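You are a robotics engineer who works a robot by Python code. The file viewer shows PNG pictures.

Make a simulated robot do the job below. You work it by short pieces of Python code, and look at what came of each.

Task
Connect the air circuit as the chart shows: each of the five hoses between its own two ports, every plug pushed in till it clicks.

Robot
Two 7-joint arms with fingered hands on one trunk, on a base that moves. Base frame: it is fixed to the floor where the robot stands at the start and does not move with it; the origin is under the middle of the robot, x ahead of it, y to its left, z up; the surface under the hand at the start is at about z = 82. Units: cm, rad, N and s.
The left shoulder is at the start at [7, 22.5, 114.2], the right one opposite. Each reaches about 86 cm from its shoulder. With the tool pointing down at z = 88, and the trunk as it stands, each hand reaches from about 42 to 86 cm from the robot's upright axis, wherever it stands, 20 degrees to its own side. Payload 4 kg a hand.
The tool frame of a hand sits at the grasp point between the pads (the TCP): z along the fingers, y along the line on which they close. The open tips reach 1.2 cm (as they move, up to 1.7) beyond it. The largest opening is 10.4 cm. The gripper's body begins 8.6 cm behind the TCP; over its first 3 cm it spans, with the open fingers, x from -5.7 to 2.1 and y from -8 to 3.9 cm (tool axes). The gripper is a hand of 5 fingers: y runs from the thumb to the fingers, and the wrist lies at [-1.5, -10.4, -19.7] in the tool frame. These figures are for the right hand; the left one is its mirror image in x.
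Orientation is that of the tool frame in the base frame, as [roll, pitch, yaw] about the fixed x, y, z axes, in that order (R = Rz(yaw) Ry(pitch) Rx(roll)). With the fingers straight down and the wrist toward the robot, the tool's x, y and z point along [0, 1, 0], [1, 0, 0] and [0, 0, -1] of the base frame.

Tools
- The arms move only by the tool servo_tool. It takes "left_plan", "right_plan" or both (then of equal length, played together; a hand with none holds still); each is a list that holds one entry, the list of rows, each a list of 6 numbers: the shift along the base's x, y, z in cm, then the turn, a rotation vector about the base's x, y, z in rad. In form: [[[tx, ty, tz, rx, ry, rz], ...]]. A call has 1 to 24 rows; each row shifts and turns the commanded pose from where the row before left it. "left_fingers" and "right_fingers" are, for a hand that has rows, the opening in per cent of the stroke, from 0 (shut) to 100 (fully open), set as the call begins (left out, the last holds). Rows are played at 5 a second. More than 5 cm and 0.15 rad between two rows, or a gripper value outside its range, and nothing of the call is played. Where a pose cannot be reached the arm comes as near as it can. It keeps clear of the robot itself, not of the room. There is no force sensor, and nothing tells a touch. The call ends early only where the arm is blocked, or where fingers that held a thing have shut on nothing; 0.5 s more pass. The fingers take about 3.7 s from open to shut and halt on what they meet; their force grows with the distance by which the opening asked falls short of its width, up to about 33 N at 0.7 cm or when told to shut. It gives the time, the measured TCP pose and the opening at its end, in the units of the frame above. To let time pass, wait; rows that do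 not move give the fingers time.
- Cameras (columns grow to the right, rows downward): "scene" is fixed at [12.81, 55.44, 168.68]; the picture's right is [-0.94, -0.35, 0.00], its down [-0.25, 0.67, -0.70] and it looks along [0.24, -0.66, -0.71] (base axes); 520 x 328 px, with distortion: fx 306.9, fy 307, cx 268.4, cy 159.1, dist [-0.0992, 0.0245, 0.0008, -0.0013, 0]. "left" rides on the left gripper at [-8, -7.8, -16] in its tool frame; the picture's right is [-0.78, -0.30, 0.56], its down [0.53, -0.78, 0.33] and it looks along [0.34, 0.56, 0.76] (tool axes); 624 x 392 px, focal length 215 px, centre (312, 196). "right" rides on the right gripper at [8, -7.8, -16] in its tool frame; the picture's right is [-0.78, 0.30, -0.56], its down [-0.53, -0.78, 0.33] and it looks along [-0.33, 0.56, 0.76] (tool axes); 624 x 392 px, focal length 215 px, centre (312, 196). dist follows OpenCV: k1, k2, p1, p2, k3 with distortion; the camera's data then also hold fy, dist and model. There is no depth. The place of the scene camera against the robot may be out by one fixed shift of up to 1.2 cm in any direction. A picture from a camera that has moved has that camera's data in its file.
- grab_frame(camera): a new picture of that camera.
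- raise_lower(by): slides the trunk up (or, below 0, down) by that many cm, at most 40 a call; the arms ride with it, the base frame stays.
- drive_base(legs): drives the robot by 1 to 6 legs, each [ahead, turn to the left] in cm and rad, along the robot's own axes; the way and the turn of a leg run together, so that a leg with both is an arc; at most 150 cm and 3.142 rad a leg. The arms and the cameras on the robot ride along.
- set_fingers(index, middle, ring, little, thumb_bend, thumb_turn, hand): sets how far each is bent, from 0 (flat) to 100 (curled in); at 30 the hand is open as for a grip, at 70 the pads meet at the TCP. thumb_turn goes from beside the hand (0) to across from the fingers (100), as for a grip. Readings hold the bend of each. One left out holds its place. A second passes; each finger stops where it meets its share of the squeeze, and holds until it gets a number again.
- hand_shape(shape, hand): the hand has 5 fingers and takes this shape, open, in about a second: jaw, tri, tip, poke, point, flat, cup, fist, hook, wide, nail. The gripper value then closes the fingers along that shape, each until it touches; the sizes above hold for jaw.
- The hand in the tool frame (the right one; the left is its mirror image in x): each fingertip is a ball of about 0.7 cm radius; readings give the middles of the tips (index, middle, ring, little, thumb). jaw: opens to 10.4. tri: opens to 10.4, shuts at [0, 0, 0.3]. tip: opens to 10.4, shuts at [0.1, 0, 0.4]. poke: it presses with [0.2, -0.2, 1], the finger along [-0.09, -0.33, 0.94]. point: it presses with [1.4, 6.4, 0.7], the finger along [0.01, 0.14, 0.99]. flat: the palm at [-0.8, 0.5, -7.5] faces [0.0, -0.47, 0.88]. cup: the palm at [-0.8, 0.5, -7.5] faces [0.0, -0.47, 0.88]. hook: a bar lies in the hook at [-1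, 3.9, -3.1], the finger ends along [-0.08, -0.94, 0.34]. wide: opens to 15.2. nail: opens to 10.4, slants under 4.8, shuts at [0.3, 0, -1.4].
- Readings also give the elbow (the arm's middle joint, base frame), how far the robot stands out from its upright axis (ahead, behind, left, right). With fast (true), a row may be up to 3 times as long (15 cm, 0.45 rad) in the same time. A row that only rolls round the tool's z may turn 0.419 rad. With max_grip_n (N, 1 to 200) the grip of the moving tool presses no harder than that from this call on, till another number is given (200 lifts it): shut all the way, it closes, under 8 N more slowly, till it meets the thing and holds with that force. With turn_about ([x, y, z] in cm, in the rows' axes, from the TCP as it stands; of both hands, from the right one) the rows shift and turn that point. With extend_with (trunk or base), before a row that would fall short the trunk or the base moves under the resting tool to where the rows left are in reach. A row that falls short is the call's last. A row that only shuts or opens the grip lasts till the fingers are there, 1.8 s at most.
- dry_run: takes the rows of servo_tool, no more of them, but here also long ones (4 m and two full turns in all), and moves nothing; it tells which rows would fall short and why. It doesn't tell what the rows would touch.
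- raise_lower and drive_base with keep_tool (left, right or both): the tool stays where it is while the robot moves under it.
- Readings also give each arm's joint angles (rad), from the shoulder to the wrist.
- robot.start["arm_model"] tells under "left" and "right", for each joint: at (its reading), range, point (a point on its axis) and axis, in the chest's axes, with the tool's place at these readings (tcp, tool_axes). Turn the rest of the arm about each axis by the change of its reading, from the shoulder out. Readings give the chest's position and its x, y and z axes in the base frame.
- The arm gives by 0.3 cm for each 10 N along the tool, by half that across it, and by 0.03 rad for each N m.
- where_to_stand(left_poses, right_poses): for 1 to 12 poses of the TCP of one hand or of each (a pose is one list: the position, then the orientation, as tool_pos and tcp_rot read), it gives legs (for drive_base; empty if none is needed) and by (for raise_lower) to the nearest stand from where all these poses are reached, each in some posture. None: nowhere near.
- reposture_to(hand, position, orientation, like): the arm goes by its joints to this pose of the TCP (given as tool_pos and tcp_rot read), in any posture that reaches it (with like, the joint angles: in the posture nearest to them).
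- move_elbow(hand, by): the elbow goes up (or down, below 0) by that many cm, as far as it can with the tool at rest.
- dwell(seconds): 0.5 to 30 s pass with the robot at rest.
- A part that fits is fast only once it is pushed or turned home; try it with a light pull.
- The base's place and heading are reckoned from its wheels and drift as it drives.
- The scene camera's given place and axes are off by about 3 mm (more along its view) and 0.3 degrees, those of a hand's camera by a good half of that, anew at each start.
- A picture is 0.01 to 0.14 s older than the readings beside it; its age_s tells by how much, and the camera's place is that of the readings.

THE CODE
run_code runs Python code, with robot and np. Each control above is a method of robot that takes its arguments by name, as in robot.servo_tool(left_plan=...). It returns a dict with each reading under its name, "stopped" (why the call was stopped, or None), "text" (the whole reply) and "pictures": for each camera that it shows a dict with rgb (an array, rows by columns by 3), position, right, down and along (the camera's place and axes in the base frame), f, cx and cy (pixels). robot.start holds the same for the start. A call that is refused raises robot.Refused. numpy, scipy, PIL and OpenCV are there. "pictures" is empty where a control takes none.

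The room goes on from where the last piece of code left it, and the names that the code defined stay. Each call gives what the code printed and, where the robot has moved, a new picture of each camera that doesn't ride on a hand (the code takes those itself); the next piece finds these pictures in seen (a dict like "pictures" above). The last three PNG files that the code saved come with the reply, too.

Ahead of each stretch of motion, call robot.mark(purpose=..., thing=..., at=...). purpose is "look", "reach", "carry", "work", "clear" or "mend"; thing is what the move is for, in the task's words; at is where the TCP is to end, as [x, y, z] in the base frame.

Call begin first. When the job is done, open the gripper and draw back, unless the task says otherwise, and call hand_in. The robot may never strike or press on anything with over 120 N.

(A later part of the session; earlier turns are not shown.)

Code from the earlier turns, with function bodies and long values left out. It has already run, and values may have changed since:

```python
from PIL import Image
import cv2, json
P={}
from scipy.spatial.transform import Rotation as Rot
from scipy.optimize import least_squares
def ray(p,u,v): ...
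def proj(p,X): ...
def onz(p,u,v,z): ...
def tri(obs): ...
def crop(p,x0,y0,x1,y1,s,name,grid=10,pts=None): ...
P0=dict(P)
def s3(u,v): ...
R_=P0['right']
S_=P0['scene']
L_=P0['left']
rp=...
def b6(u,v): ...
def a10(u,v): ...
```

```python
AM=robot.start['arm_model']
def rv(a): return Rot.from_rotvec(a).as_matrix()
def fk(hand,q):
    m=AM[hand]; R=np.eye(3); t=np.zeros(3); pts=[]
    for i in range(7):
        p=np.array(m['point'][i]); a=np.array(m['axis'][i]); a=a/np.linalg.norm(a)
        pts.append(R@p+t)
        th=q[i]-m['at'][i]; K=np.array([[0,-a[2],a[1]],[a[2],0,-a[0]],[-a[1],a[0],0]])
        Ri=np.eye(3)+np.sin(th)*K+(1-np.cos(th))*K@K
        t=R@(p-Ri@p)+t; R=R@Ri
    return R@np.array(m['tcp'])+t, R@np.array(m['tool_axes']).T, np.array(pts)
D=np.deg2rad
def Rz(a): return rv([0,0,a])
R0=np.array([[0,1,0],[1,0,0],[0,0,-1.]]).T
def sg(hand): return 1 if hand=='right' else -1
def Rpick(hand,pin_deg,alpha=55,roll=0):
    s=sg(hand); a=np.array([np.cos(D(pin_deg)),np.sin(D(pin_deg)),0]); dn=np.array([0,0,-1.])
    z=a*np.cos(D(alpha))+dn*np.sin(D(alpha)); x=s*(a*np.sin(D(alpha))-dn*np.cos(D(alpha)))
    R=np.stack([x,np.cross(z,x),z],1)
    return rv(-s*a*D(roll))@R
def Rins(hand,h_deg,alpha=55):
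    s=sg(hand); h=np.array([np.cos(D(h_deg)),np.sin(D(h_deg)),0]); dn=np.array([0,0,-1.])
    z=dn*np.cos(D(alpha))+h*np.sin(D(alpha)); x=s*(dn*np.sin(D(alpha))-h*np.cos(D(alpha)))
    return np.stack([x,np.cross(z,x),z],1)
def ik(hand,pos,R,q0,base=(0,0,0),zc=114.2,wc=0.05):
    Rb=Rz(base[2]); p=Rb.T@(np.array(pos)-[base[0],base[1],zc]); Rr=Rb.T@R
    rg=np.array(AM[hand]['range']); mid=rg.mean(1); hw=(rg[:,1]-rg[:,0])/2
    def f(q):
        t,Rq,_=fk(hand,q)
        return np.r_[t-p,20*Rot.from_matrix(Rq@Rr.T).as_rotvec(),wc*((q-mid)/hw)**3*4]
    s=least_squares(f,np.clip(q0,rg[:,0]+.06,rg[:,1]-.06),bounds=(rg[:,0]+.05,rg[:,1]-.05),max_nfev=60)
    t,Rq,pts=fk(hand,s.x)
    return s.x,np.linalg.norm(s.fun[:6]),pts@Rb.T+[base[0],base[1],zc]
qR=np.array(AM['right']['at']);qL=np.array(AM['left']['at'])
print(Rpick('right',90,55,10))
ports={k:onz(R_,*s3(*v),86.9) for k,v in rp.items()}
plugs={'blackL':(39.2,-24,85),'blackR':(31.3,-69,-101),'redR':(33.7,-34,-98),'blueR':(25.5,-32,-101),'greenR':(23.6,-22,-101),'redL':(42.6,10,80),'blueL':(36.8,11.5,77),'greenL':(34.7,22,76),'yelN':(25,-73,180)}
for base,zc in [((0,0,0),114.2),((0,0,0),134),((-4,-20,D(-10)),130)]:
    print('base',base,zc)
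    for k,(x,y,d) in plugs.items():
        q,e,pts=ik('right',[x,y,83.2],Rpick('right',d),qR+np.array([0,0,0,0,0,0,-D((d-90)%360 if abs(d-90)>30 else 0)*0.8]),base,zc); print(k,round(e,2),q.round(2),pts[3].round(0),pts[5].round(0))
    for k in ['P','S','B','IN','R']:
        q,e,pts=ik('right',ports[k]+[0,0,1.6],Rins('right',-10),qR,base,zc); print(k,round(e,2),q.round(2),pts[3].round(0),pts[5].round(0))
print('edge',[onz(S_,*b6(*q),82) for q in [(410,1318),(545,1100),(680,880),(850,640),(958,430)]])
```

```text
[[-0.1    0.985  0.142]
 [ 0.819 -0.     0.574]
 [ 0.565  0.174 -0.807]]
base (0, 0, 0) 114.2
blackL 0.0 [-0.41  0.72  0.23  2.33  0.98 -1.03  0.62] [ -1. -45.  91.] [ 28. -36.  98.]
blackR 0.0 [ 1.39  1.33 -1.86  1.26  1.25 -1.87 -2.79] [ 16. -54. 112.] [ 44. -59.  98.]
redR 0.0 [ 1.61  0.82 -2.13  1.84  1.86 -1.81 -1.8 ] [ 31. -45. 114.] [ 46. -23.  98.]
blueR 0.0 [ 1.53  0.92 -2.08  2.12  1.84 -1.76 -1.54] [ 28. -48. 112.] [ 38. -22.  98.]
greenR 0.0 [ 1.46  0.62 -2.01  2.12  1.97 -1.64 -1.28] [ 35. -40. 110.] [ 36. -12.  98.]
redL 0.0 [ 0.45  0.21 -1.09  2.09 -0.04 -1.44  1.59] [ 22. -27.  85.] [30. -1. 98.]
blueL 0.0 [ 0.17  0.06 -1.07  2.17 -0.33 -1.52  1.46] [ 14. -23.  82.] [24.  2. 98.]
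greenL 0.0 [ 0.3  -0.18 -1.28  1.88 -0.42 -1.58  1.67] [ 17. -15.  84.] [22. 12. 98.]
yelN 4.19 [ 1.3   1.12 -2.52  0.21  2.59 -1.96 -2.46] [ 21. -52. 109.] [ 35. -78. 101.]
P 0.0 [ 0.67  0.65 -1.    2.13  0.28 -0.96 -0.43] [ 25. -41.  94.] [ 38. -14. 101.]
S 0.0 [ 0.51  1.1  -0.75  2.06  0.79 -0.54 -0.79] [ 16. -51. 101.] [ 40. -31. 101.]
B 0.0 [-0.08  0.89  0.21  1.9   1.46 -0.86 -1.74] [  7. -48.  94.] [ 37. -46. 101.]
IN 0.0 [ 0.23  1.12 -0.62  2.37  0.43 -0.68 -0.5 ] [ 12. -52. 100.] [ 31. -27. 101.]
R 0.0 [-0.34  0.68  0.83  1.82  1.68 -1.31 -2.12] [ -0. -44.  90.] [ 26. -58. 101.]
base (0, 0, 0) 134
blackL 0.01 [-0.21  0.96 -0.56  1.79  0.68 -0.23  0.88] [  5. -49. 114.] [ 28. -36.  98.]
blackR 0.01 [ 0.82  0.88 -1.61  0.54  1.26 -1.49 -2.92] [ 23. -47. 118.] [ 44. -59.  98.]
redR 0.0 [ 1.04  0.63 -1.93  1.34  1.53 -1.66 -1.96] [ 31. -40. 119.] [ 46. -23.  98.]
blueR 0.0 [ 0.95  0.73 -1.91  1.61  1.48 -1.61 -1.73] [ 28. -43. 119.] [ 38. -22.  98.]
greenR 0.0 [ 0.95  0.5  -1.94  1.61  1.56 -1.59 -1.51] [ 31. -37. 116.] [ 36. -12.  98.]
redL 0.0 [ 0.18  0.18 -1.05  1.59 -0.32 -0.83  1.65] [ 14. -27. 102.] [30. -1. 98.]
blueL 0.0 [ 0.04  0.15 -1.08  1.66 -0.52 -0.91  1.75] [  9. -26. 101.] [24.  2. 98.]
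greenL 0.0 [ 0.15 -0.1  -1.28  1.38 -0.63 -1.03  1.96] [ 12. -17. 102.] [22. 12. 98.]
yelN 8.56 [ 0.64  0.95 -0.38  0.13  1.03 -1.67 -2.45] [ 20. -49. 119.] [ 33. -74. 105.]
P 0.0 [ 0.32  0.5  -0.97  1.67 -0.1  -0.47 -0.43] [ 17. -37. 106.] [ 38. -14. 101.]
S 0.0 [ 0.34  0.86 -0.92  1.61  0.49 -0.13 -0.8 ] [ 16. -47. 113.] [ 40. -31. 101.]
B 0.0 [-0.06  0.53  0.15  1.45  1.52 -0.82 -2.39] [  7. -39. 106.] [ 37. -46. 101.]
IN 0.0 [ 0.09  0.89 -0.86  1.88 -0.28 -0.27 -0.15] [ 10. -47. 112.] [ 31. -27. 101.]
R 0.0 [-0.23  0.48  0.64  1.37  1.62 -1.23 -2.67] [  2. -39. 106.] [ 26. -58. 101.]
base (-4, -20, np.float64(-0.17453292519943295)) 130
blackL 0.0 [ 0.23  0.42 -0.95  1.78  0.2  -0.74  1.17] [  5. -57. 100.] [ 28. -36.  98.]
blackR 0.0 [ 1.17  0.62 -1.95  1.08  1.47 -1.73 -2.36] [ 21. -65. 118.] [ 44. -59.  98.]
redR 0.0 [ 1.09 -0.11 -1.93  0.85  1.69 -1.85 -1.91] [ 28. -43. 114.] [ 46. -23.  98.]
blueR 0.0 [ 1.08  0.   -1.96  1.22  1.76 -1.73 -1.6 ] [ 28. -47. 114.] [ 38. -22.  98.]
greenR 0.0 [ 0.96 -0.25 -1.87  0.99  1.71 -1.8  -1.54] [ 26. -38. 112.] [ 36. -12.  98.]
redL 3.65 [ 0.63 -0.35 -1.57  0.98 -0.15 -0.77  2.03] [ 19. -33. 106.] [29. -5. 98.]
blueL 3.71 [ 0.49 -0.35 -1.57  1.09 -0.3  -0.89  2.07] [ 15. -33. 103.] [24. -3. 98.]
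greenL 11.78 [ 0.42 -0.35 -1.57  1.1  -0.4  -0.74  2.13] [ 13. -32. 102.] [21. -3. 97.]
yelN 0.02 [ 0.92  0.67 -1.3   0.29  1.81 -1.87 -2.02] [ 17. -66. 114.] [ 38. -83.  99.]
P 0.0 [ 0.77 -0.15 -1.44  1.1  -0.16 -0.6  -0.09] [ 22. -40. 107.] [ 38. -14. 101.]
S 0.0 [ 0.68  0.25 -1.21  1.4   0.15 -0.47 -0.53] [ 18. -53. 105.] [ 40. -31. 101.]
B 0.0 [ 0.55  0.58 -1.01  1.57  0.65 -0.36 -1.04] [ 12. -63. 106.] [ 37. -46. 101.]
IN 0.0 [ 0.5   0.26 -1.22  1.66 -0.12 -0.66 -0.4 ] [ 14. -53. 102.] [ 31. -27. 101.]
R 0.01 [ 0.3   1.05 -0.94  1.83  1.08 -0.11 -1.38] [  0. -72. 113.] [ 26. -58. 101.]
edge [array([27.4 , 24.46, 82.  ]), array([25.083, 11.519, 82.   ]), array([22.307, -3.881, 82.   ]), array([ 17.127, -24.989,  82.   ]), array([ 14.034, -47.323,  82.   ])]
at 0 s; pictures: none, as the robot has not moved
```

```python
robot.mark(purpose='reach',thing='black hose plug',at=[31.3,-69,83.2])
r=robot.hand_shape(shape='tip',hand='right')
print(r['text'])
def grab(c):
    return robot.grab_frame(camera=c)['pictures'][c]
pr=grab('right'); ps=grab('scene')
crop(pr,250,140,430,330,6,'a.png',grid=20)
crop(ps,265,5,355,85,12,'b.png')
```

```text
time_s: 0.9
left_tool_pos: [61.08, -3.55, 107.5]
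left_tcp_rot: [-3.142, 0.0, 1.571]
left_gripper_width: 10.36
left_shape: jaw
left_bend: [30.0, 30.0, 30.0, 30.0, 30.0, 97.0]
left_fingertips: [[-0.61, 5.8, 0.32], [1.1, 5.87, 0.4], [2.78, 6.07, -0.03], [4.32, 5.72, -1.86], [-0.01, -5.88, 0.14]]
left_joint angles: [1.276, -0.11, -0.681, 1.396, 0.33, -1.948, 0.75]
left_elbow: [38.82, 17.44, 106.32]
right_tool_pos: [40.42, -45.75, 111.39]
right_tcp_rot: [-3.139, 0.0, 1.571]
right_gripper_width: 10.34
right_shape: tip
right_bend: [31.0, 90.0, 92.0, 92.0, 30.0, 97.0]
right_fingertips: [[0.01, 5.85, 0.34], [-0.91, -0.43, -4.17], [-2.54, -0.77, -5.12], [-3.62, -0.9, -5.56], [-0.02, -5.85, 0.18]]
right_joint angles: [0.155, 1.377, 0.607, 2.007, 1.461, -1.742, 0.326]
right_elbow: [9.39, -55.2, 109.43]
trunk travel left (down, up): [-63.7, 30.3]
robot x, y, heading: [-0.34, 0.15, -0.002]
stands out: [68.6, 27.0, 30.8, 61.8]
chest position: [0.06, 0.01, 114.2]
chest axes: [[1.0, 0.0, -0.0001], [0.0, 1.0, 0.0002], [0.0001, -0.0002, 1.0]]
at 1 s; pictures: scene, a.png, b.png
```

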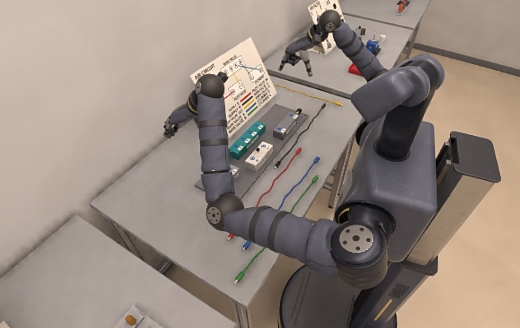

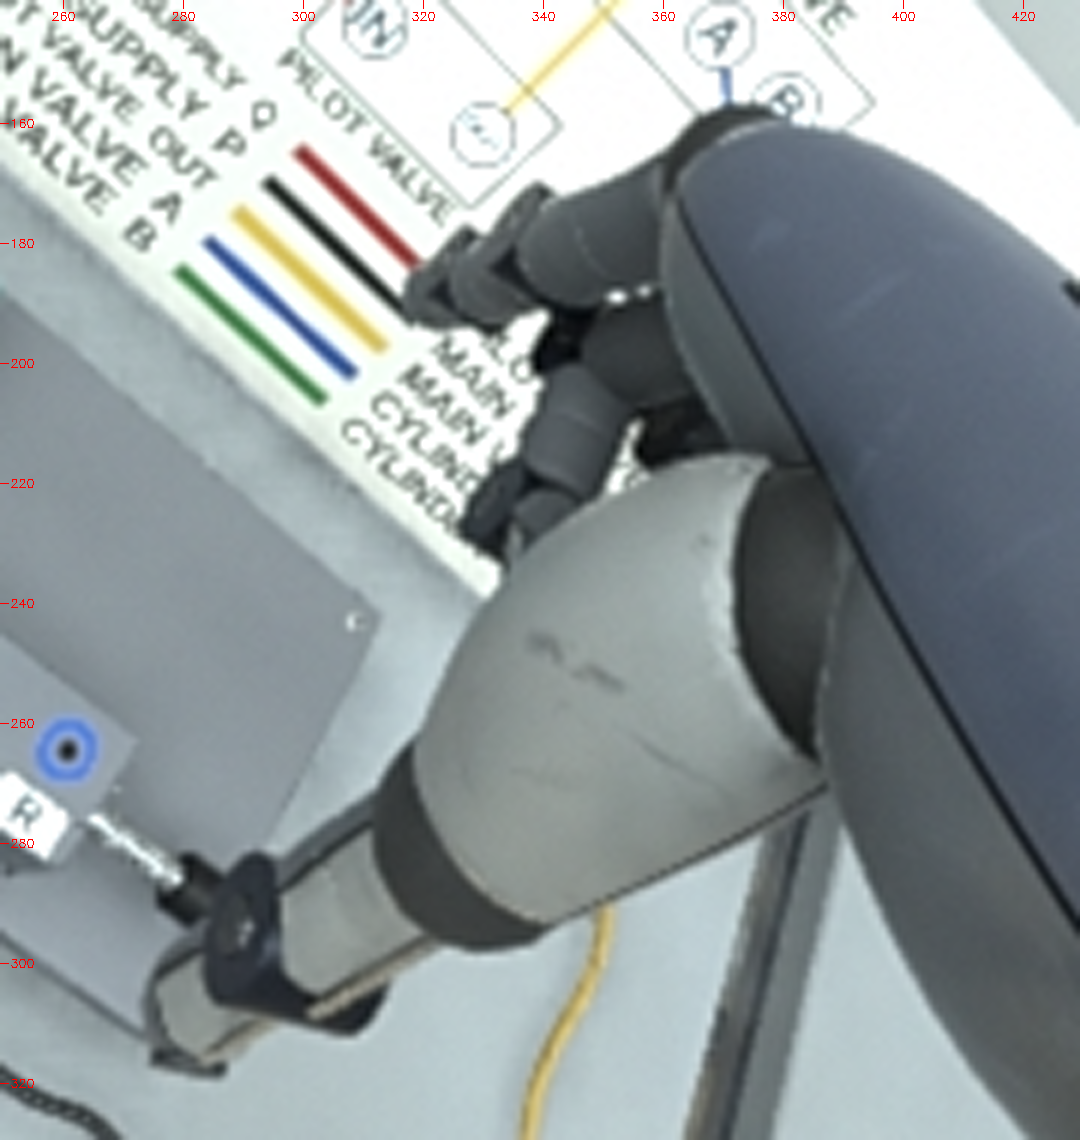

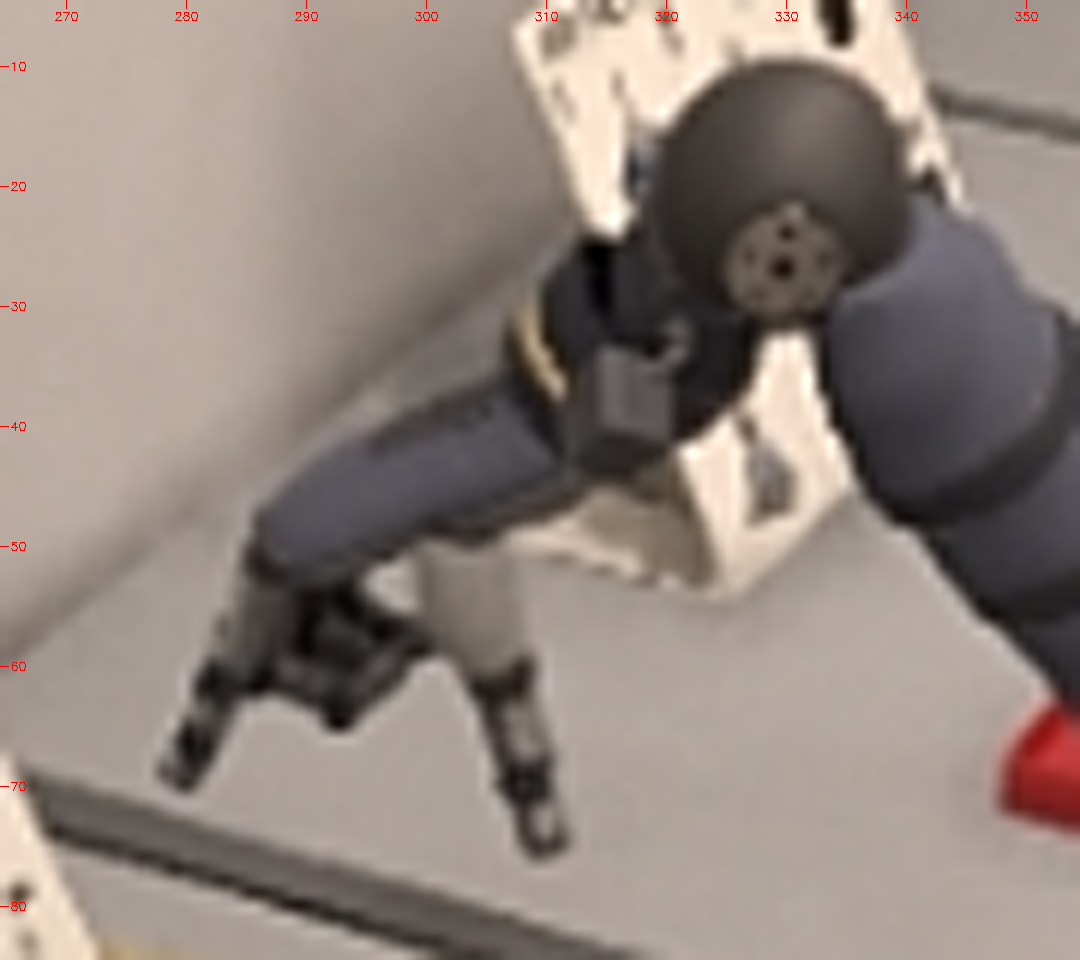

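```python
def RT(r,hand): return np.array(r[hand+'_tool_pos'],float),Rot.from_euler('xyz',r[hand+'_tcp_rot']).as_matrix()
CAM={}
for h in ['left','right']:
    t,R=RT(robot.start,h); p=P0[h]
    CAM[h]=dict(pos=R.T@(p['position']-t),right=R.T@p['right'],down=R.T@p['down'],along=R.T@p['along']); print(CAM[h])
def camat(h,t,R):
    c=CAM[h]; return dict(position=t+R@c['pos'],right=R@c['right'],down=R@c['down'],along=R@c['along'],f=214.9,cx=312.,cy=196.)
for cp,yaw,rx in [((58,8,112),-50,-25),((60,8,112),-40,-35),((62,8,112),-30,-40),((62,8,112),-20,-50),((62,8,112),-40,-45)]:
    R=rv([D(rx),0,0])@Rz(D(yaw))@R0; t=np.array(cp)-R@CAM['left']['pos']
    q,e,pts=ik('left',t,R,qL)
    c=camat('left',t,R)
    print(cp,yaw,rx,'tcp',t.round(1),'e',round(e,2),q.round(2),'elbow',pts[3].round(0),'wrist',pts[5].round(0),'tips',[(t+R@np.array(f)).round(0) for f in [[0,6,0],[4.3,5.7,-2],[0,-6,0]]])
    print({k:tuple(proj(c,v+[0,0,1]).round(0).astype(int).tolist()) for k,v in ports.items()})
```

```text
{'pos': array([ -7.758,  -7.825, -15.983]), 'right': array([-0.776, -0.296,  0.558]), 'down': array([ 0.535, -0.777,  0.332]), 'along': array([0.335, 0.555, 0.761])}
{'pos': array([  8.052,  -7.71 , -16.16 ]), 'right': array([-0.776,  0.294, -0.558]), 'down': array([-0.536, -0.775,  0.336]), 'along': array([-0.334,  0.559,  0.759])}
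(58, 8, 112) -50 -25 tcp [69.   0.3 97.9] e 0.0 [ 1.21  0.32 -0.9   1.09  1.54 -0.99 -0.29] elbow [ 37.  32. 104.] wrist [ 63.  17. 112.] tips [array([ 73.,  -4., 100.]), array([ 76.,  -0., 100.]), array([65.,  4., 96.])]
{'P': (519, 272), 'Q': (530, 231), 'S': (497, 156), 'X': (505, 136), 'A': (514, 117), 'B': (520, 101), 'IN': (606, 179), 'OUT': (610, 135), 'L': (615, 84), 'R': (618, 51)}
(60, 8, 112) -40 -35 tcp [71.  -0.4 98.4] e 0.0 [ 1.12  0.26 -0.73  1.05  1.44 -0.94 -0.17] elbow [ 37.  30. 102.] wrist [ 64.  17. 110.] tips [array([ 76.,  -4., 101.]), array([ 78.,   0., 100.]), array([66.,  3., 96.])]
{'P': (540, 349), 'Q': (559, 306), 'S': (531, 215), 'X': (543, 195), 'A': (555, 179), 'B': (564, 163), 'IN': (655, 270), 'OUT': (663, 223), 'L': (674, 170), 'R': (680, 137)}
(62, 8, 112) -30 -40 tcp [72.7 -0.1 98. ] e 0.0 [ 1.13  0.26 -0.76  1.02  1.43 -0.86  0.01] elbow [ 37.  30. 102.] wrist [ 64.  18. 109.] tips [array([ 78.,  -2., 100.]), array([80.,  2., 99.]), array([67.,  2., 96.])]
{'P': (547, 408), 'Q': (575, 365), 'S': (557, 259), 'X': (574, 241), 'A': (589, 225), 'B': (602, 210), 'IN': (690, 349), 'OUT': (708, 298), 'L': (728, 242), 'R': (741, 206)}
(62, 8, 112) -20 -50 tcp [72.  -1.3 98.2] e 0.0 [ 1.06  0.28 -0.76  1.11  1.39 -0.76  0.29] elbow [ 36.  30. 100.] wrist [ 63.  17. 107.] tips [array([ 78.,  -3., 100.]), array([79.,  2., 98.]), array([66.,  0., 97.])]
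{'P': (480, 455), 'Q': (516, 419), 'S': (523, 315), 'X': (543, 301), 'A': (561, 289), 'B': (576, 279), 'IN': (625, 429), 'OUT': (652, 384), 'L': (682, 336), 'R': (701, 305)}
(62, 8, 112) -40 -45 tcp [ 73.   -2.7 100.1] e 0.0 [ 1.15  0.19 -0.7   0.89  1.64 -0.86 -0.32] elbow [ 37.  27. 102.] wrist [ 66.  17. 108.] tips [array([ 78.,  -5., 103.]), array([ 80.,  -2., 102.]), array([68.,  0., 97.])]
{'P': (562, 438), 'Q': (576, 383), 'S': (534, 272), 'X': (543, 253), 'A': (553, 236), 'B': (560, 222), 'IN': (670, 349), 'OUT': (667, 295), 'L': (666, 241), 'R': (665, 209)}
at 1 s; pictures: none, as the robot has not moved
```

```python
from scipy.spatial.transform import Slerp
from scipy.ndimage import gaussian_filter1d, map_coordinates
CMD={h:RT(r,h) for h in ['left','right']}
last=r
def dense(hand,wps,sm=2.5):
    W=[CMD[hand]]+[(np.array(t,float),R) for t,R in wps]; T=[];Q=[]
    for (t0,Ra),(t1,Rb) in zip(W[:-1],W[1:]):
        w=Rot.from_matrix(Rb@Ra.T).as_rotvec(); n=max(2,int(max(np.linalg.norm(t1-t0),np.linalg.norm(w)*25)*10))
        for s in np.linspace(0,1,n,endpoint=False):
            T.append(t0+(t1-t0)*s); Q.append(Rot.from_matrix(rv(w*s)@Ra).as_quat())
    T.append(W[-1][0]);Q.append(Rot.from_matrix(W[-1][1]).as_quat()); T=np.array(T);Q=np.array(Q)
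    for i in range(1,len(Q)):
        if Q[i]@Q[i-1]<0: Q[i]*=-1
    if len(W)>2 and sm>0:
        k=min(int(sm*40),len(T)-1)
        def smo(A):
            B=np.r_[2*A[0]-A[k:0:-1],A,2*A[-1]-A[-2:-k-2:-1]]; B=gaussian_filter1d(B,sm*10,axis=0,mode='nearest')[k:k+len(A)]; B[0]=A[0];B[-1]=A[-1]; return B
        T=smo(T);Q=smo(Q)
    return T,Rot.from_quat(Q)
def cost(T,Q,v,w):
    c=np.maximum(np.linalg.norm(np.diff(T,axis=0),axis=1)/v,(Q[1:]*Q[:-1].inv()).magnitude()/w)+1e-9
    return np.r_[0,np.cumsum(c)]
def sample(T,Q,c,n):
    sp=np.ones(n)
    if n>=4: sp[0]=sp[-1]=.4; sp[1]=sp[-2]=.85
    s=np.clip(np.r_[0,np.cumsum(sp)]/sp.sum()*c[-1],0,c[-1])
    Ts=np.stack([np.interp(s,c,T[:,i]) for i in range(3)],1); Qs=Slerp(c,Q)(s)
    return np.c_[np.diff(Ts,axis=0),(Qs[1:]*Qs[:-1].inv()).as_rotvec()],Ts,Qs
def plan(right=None,left=None,v=3.5,w=0.14,sm=2.5,nmin=1):
    d={h:dense(h,x,sm) for h,x in (('right',right),('left',left)) if x}
    cs={h:cost(*d[h],v,w) for h in d}; m=max(c[-1] for c in cs.values())
    n=int(np.ceil(m)) if (m<=3 and nmin<4) else int(np.ceil(m+1.5)); n=max(n,nmin)
    return {h:sample(*d[h],cs[h],n) for h in d}
def dry(**k):
    pl=plan(**k); a={}
    for h,(rows,Ts,Qs) in pl.items():
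        if len(rows)>24:
            ix=np.round(np.linspace(0,len(rows),25)).astype(int); Ts=Ts[ix];Qs=Qs[ix]
            rows=np.c_[np.diff(Ts,axis=0),(Qs[1:]*Qs[:-1].inv()).as_rotvec()]
        a[h+'_plan']=[rows.tolist()]
    o=robot.dry_run(**a); print('rows',len(pl[h][0]),o['text']); return o
def status(r,h='right'):
    t,R=RT(r,h)
    print(f"t={r['time_s']} stop={r['stopped']} {h} pos",t,'err',(t-CMD[h][0]).round(2),'roterr',Rot.from_matrix(R@CMD[h][1].T).as_rotvec().round(3),'w',r[h+'_gripper_width'],'q',r[h+'_joint angles'],'elbow',r[h+'_elbow'],'chest',r['chest position'][2],'tips',r[h+'_fingertips'][0],r[h+'_fingertips'][4])
def move(right=None,left=None,v=3.5,w=0.14,sm=2.5,nmin=1,**kw):
    global last
    pl=plan(right,left,v,w,sm,nmin); n=len(next(iter(pl.values()))[0]); nc=int(np.ceil(n/24)); e=np.round(np.linspace(0,n,nc+1)).astype(int)
    for i0,i1 in zip(e[:-1],e[1:]):
        last=robot.servo_tool(**{h+'_plan':[pl[h][0][i0:i1].tolist()] for h in pl},**kw)
        if last['stopped']:
            for h in pl: CMD[h]=RT(last,h)
            print(last['text']); raise RuntimeError('stopped: '+str(last['stopped']))
        for h in pl: CMD[h]=(pl[h][1][i1],pl[h][2][int(i1)].as_matrix())
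    for h in pl: status(last,h)
    return last
Rl=rv([D(-22),0,0])@Rz(D(-68))@R0; tl=np.array([58,8,113])-Rl@CAM['left']['pos']
c=camat('left',tl,Rl); print(tl,{k:tuple(proj(c,v+[0,0,1]).round(0).astype(int).tolist()) for k,v in ports.items()},proj(c,[[39,-24,83],[34,-34,83],[31,-69,83]]))
Rp=Rpick('right',84); tp=np.array([39.2,-24.1,82.9])-Rp[:,2]*0.55+[0,0,5]
o=dry(right=[(tp,Rp)],left=[(tl,Rl)]); print(o.keys())
```

```text
[68.125 -2.02  99.81 ] {'P': (500, 248), 'Q': (495, 209), 'S': (446, 152), 'X': (446, 133), 'A': (447, 117), 'B': (447, 103), 'IN': (534, 150), 'OUT': (522, 114), 'L': (510, 75), 'R': (502, 51)} [[609.793 136.309]
 [616.819  86.835]
 [536.863  23.618]]
rows 11 every row is in reach
left fingertips at the last pose, as now bent (base frame): [[69.6, -7.3, 101.6], [71.2, -6.8, 101.3], [72.8, -6.2, 101.4], [74.1, -4.7, 102.9], [65.8, 3.0, 97.5]]
right fingertips at the last pose, as now bent (base frame): [[45.0, -24.8, 88.2], [38.5, -27.4, 91.3], [37.9, -29.2, 91.1], [37.7, -30.4, 90.9], [33.4, -23.6, 88.2]]
dict_keys(['stopped', 'text', 'every row is in reach', 'left fingertips at the last pose, as now bent (base frame)', 'right fingertips at the last pose, as now bent (base frame)', 'pictures'])
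at 1 s; pictures: scene
```

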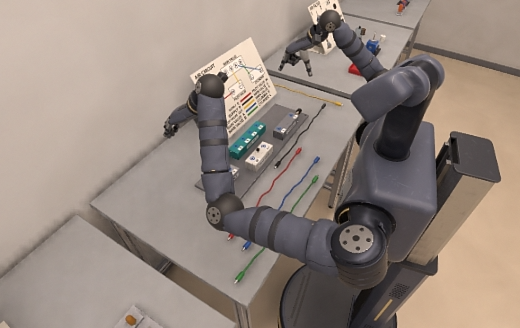

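```python
SH=[]
def shot(*cs):
    out=[]
    for c in cs:
        g=robot.grab_frame(camera=c); p=g['pictures'][c]; p['cam']=c
        if c!='scene':
            src=g if c+'_tool_pos' in g else last
            p['tool']=RT(src,c)
        SH.append(p); out.append(p)
    return out if len(out)>1 else out[0]
for c in P0:
    P0[c]['cam']=c
    if c!='scene': P0[c]['tool']=RT(robot.start,c)
    SH.append(P0[c])
def full(p,name,s=2):
    Image.fromarray(cv2.resize(p['rgb'],None,fx=s,fy=s,interpolation=cv2.INTER_CUBIC)).save(name)
robot.mark(purpose='reach',thing='black hose plug',at=[39.2,-24.4,83.4])
move(right=[(tp+[0,-1.5,6],Rp)],left=[(tl,Rl)],right_fingers=32)
pr,pl_,ps=shot('right','left','scene')
full(pr,'a.png',3);full(pl_,'b.png',3);full(ps,'c.png',3)
```

```text
t=3.6 stop=None right pos [ 39.32 -25.78  94.58] err [0.15 0.13 0.23] roterr [ 0.001 -0.003 -0.002] w 3.45 q [-0.145, 0.696, 0.457, 2.449, 1.162, -1.464, 0.745] elbow [5.24, -44.77, 89.25] chest 114.17 tips [0.09, 2.32, 0.42] [-0.01, -2.5, 0.35]
t=3.6 stop=None left pos [67.82 -2.1  99.81] err [-0.3  -0.08  0.  ] roterr [-0.    -0.002 -0.002] w 10.36 q [1.178, 0.108, -0.543, 0.949, 1.356, -1.3, -0.677] elbow [38.17, 24.85, 103.3] chest 114.17 tips [-0.61, 5.8, 0.32] [-0.01, -5.88, 0.14]
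at 4 s; pictures: scene, a.png, b.png, c.png
```

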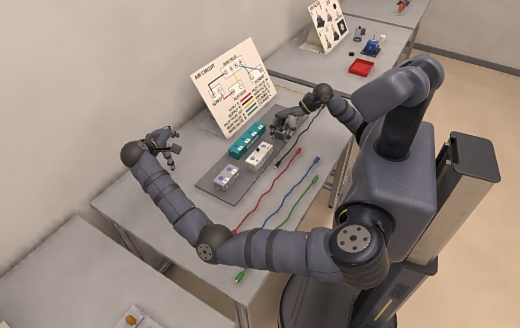

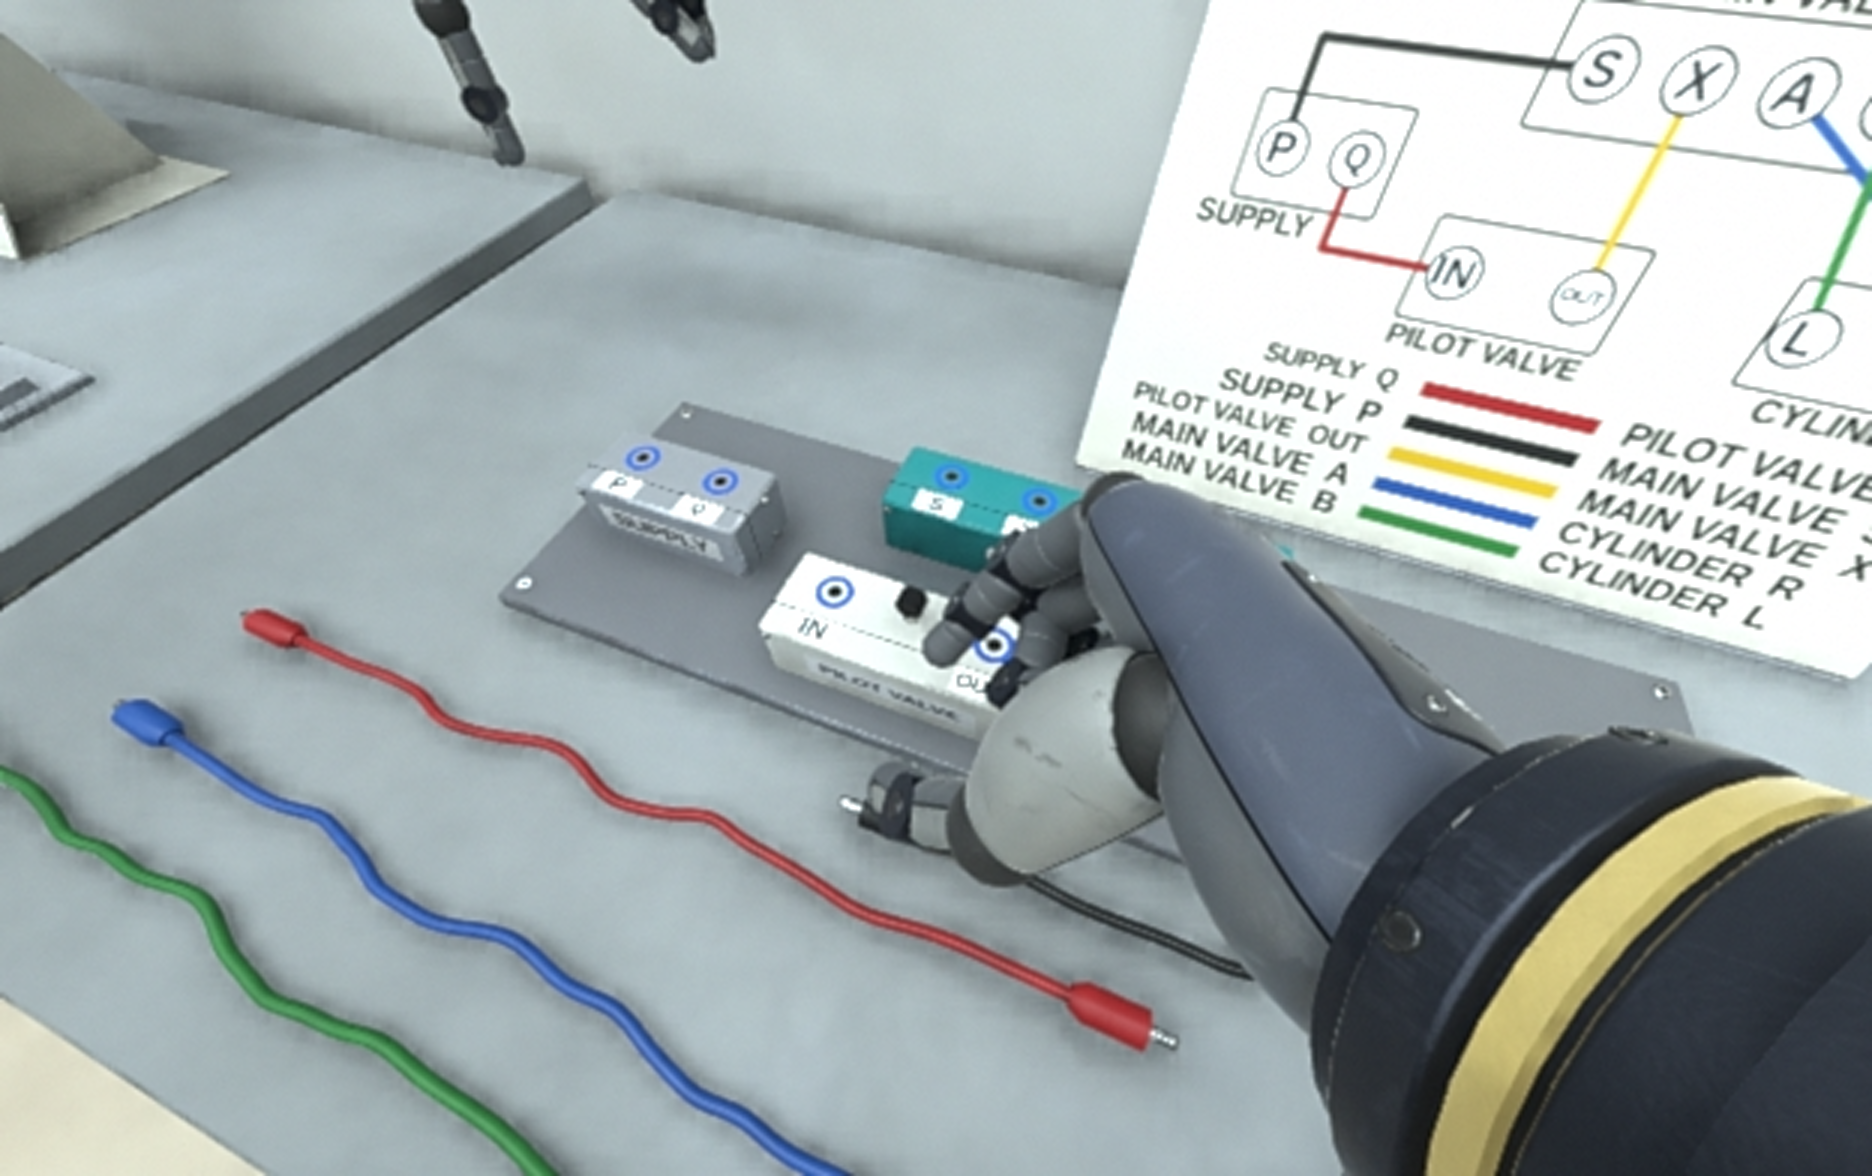

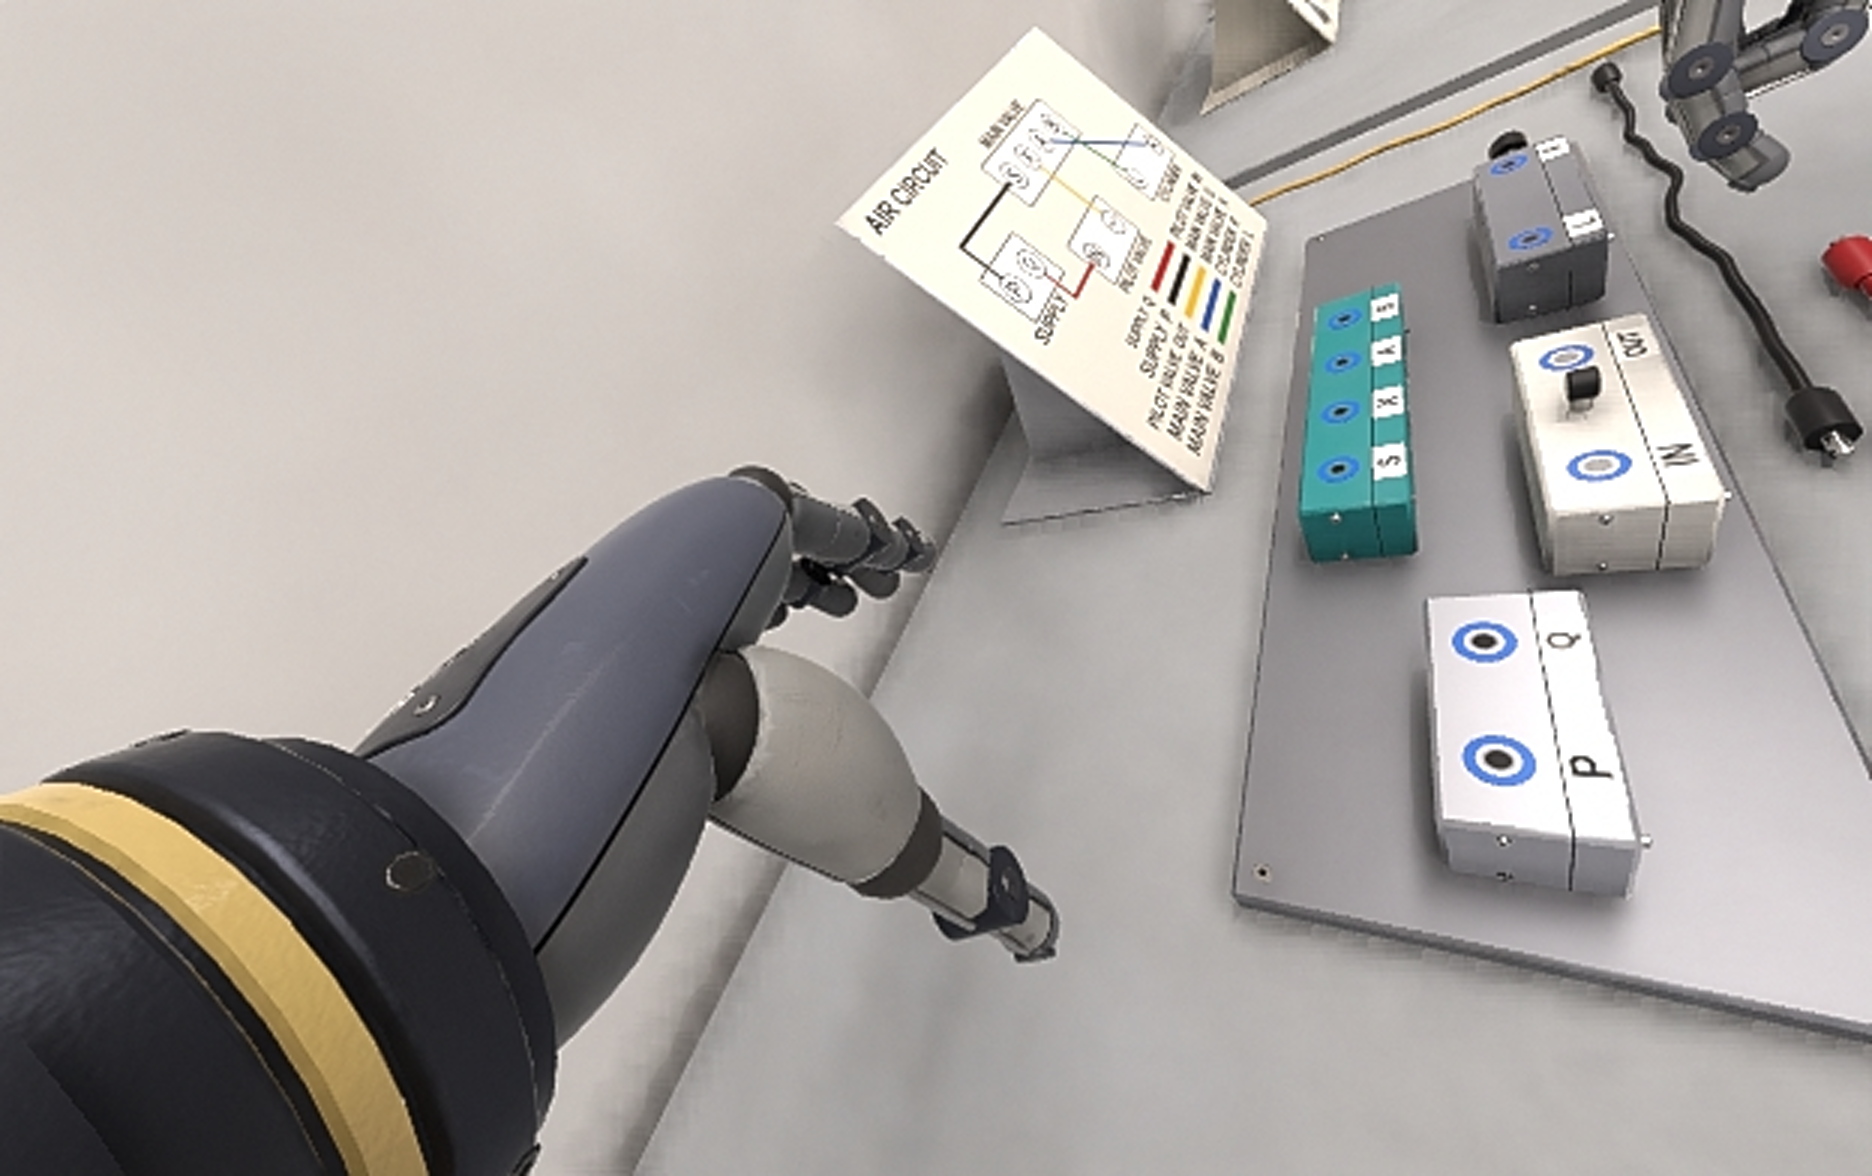

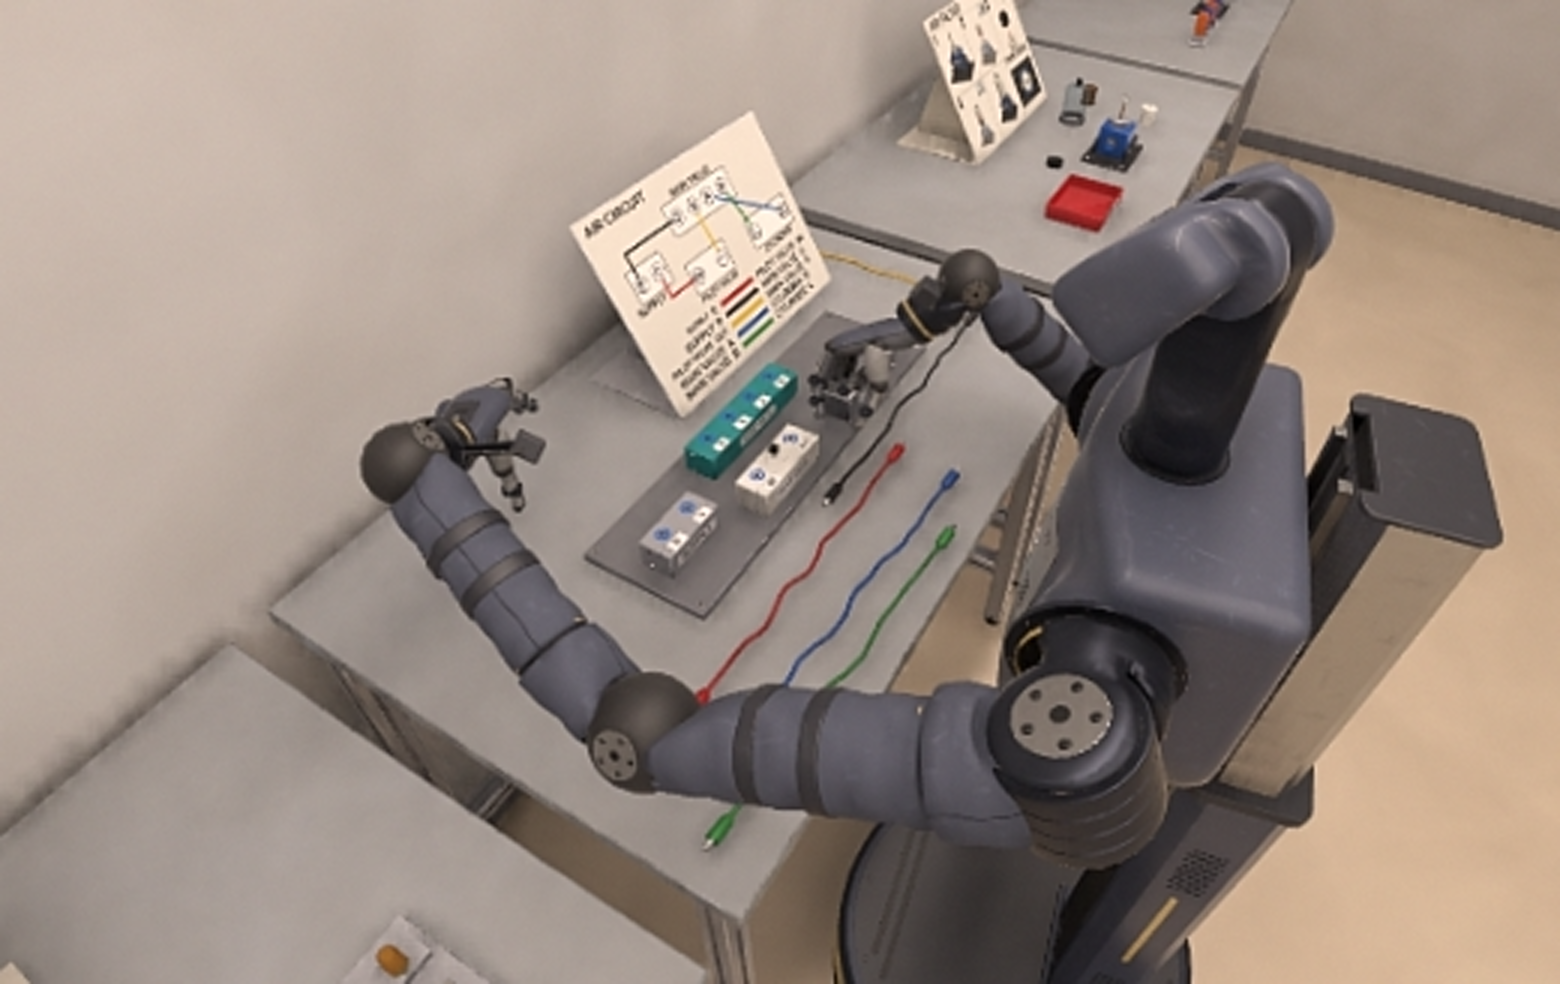

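```python
from scipy.optimize import minimize
for p in SH:
    if p['cam']!='scene':
        t,R=p['tool']; print(p['cam'],R.T@(p['position']-t),R.T@p['along'],R.T@p['right'])
def samp(img,uv): return map_coordinates(img,[uv[...,1],uv[...,0]],order=1,mode='nearest')
ang=np.linspace(0,2*np.pi,48,endpoint=False); circ=np.c_[np.cos(ang),np.sin(ang),0*ang]
def ring(p,X,rng=0.7):
    a=p['rgb'].astype(float); f=a[...,2]-a[...,1]; uv=proj(p,X)
    if not(6<uv[0]<a.shape[1]-7 and 6<uv[1]<a.shape[0]-7) or (X-p['position'])@p['along']<0: return None
    def sc(d):
        C=X+[d[0],d[1],0]; g=lambda r:samp(f,proj(p,C+r*circ))
        return -((g(.68)+g(.8)+g(.92))/3-(g(.4)+g(1.2))/2).mean()
    gs=np.arange(-rng,rng+.01,.175); d0=min(([x,y] for x in gs for y in gs),key=sc)
    s=minimize(sc,d0,method='Nelder-Mead',options=dict(initial_simplex=np.array(d0)+[[0,0],[.1,0],[0,.1]],xatol=.002))
    return proj(p,X+[*s.x,0]),-s.fun,s.x
OB=[]
for i,p in enumerate(SH):
    if p['cam']=='scene': continue
    for k,X in ports.items():
        o=ring(p,X)
        if o and o[1]>15: OB.append((i,k,o[0])); print(i,p['cam'],k,o[0].round(1),round(o[1]),o[2].round(2))
for k in ports:
    print(k,tri([(SH[i],*uv) for i,kk,uv in OB if kk==k]))
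crop(SH[3],345,315,405,360,16,'a.png')
crop(SH[4],580,115,624,165,16,'b.png')
crop(SH[4],540,0,624,75,12,'c.png')
```

```text
left [ -7.758  -7.825 -15.983] [0.335 0.555 0.761] [-0.776 -0.296  0.558]
right [  8.052  -7.71  -16.16 ] [-0.334  0.559  0.759] [-0.776  0.294 -0.558]
right [  8.17   -7.809 -15.943] [-0.334  0.556  0.761] [-0.776  0.296 -0.557]
left [ -7.928  -7.968 -16.082] [0.335 0.557 0.76 ] [-0.776 -0.295  0.558]
1 left P [425.6 295.8] 50 [-0.15  0.25]
1 left Q [466.2 288.4] 52 [-0.19  0.19]
1 left S [555.  222.5] 68 [-0.22  0.11]
1 left X [615.9 206.9] 55 [-0.35 -0.01]
1 left IN [587.9 315.7] 63 [-0.27  0.17]
2 right P [44.8 63.2] 51 [-0.02 -0.03]
2 right Q [76.8 88.8] 51 [-0.01 -0.03]
2 right S [167.5 127.4] 41 [0.02 0.05]
2 right X [190.8 147. ] 39 [-0.05 -0.04]
2 right A [212.5 165.4] 36 [ 0.01 -0.03]
2 right B [233.2 182.8] 34 [-0.05 -0.  ]
2 right IN [103.1 144.7] 50 [ 0.   -0.01]
2 right OUT [149.3 179.9] 42 [-0.04 -0.02]
2 right L [212.7 228. ] 46 [0.   0.01]
2 right R [260.9 264.6] 40 [-0.    0.04]
3 right P [213.9 152.1] 32 [0.16 0.16]
3 right Q [239.7 160. ] 35 [0.15 0.12]
3 right S [316.8 158.3] 36 [0.14 0.11]
3 right X [346.  166.6] 39 [0.03 0.03]
3 right IN [277.7 196.8] 45 [0.09 0.13]
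3 right OUT [331.  214.7] 38 [-0.01  0.04]
4 left P [498.9 252.8] 69 [-0.36 -0.1 ]
4 left Q [494.2 213.4] 64 [-0.41 -0.2 ]
4 left S [445.6 155.9] 41 [-0.41 -0.43]
4 left X [446.3 136.7] 33 [-0.53 -0.61]
4 left A [447.  120.2] 27 [-0.52 -0.7 ]
4 left B [447.6 105.8] 20 [-0.62 -0.78]
4 left IN [532.4 154.7] 53 [-0.53 -0.3 ]
4 left OUT [521.4 118.8] 39 [-0.62 -0.47]
4 left L [509.7  79. ] 26 [-0.74 -0.75]
4 left R [502.3  54.4] 17 [-0.87 -0.93]
P (array([54.415, -6.303, 87.116]), [array([ 1.4, -0.6]), array([-1.8, -0.9]), array([-0.5,  0.5]), array([-2.2,  0.1])])
Q (array([ 53.521, -11.264,  87.16 ]), [array([ 1.6, -0.6]), array([-1.7, -0.7]), array([-0.5,  0.5]), array([-1.9,  0.2])])
S (array([ 56.419, -23.512,  87.257]), [array([ 1.8, -0.6]), array([-1. , -0.2]), array([-0.1,  0.2]), array([-0.9,  0.4])])
X (array([ 55.523, -28.437,  87.301]), [array([ 2. , -0.8]), array([-1.1, -0.1]), array([0.2, 0.1]), array([-0.7,  0.4])])
A (array([ 54.61 , -33.457,  87.379]), [array([-0.5,  0.3]), array([-0.7, -0.1])])
B (array([ 53.729, -38.368,  87.43 ]), [array([-0.5,  0.4]), array([-0.7, -0.1])])
IN (array([ 47.667, -19.412,  87.219]), [array([ 2.2, -0.7]), array([-1.9, -0.4]), array([-0.3,  0.5]), array([-2. ,  0.5])])
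OUT (array([ 46.251, -27.371,  87.315]), [array([-1.3,  0.2]), array([0.3, 0.3]), array([-1.5, -0. ])])
L (array([ 44.054, -39.685,  87.447]), [array([-0.9,  0.6]), array([-1.3,  0. ])])
R (array([ 42.156, -50.42 ,  87.551]), [array([-0.9,  0.7]), array([-1.2,  0. ])])
at 4 s; pictures: a.png, b.png, c.png
```

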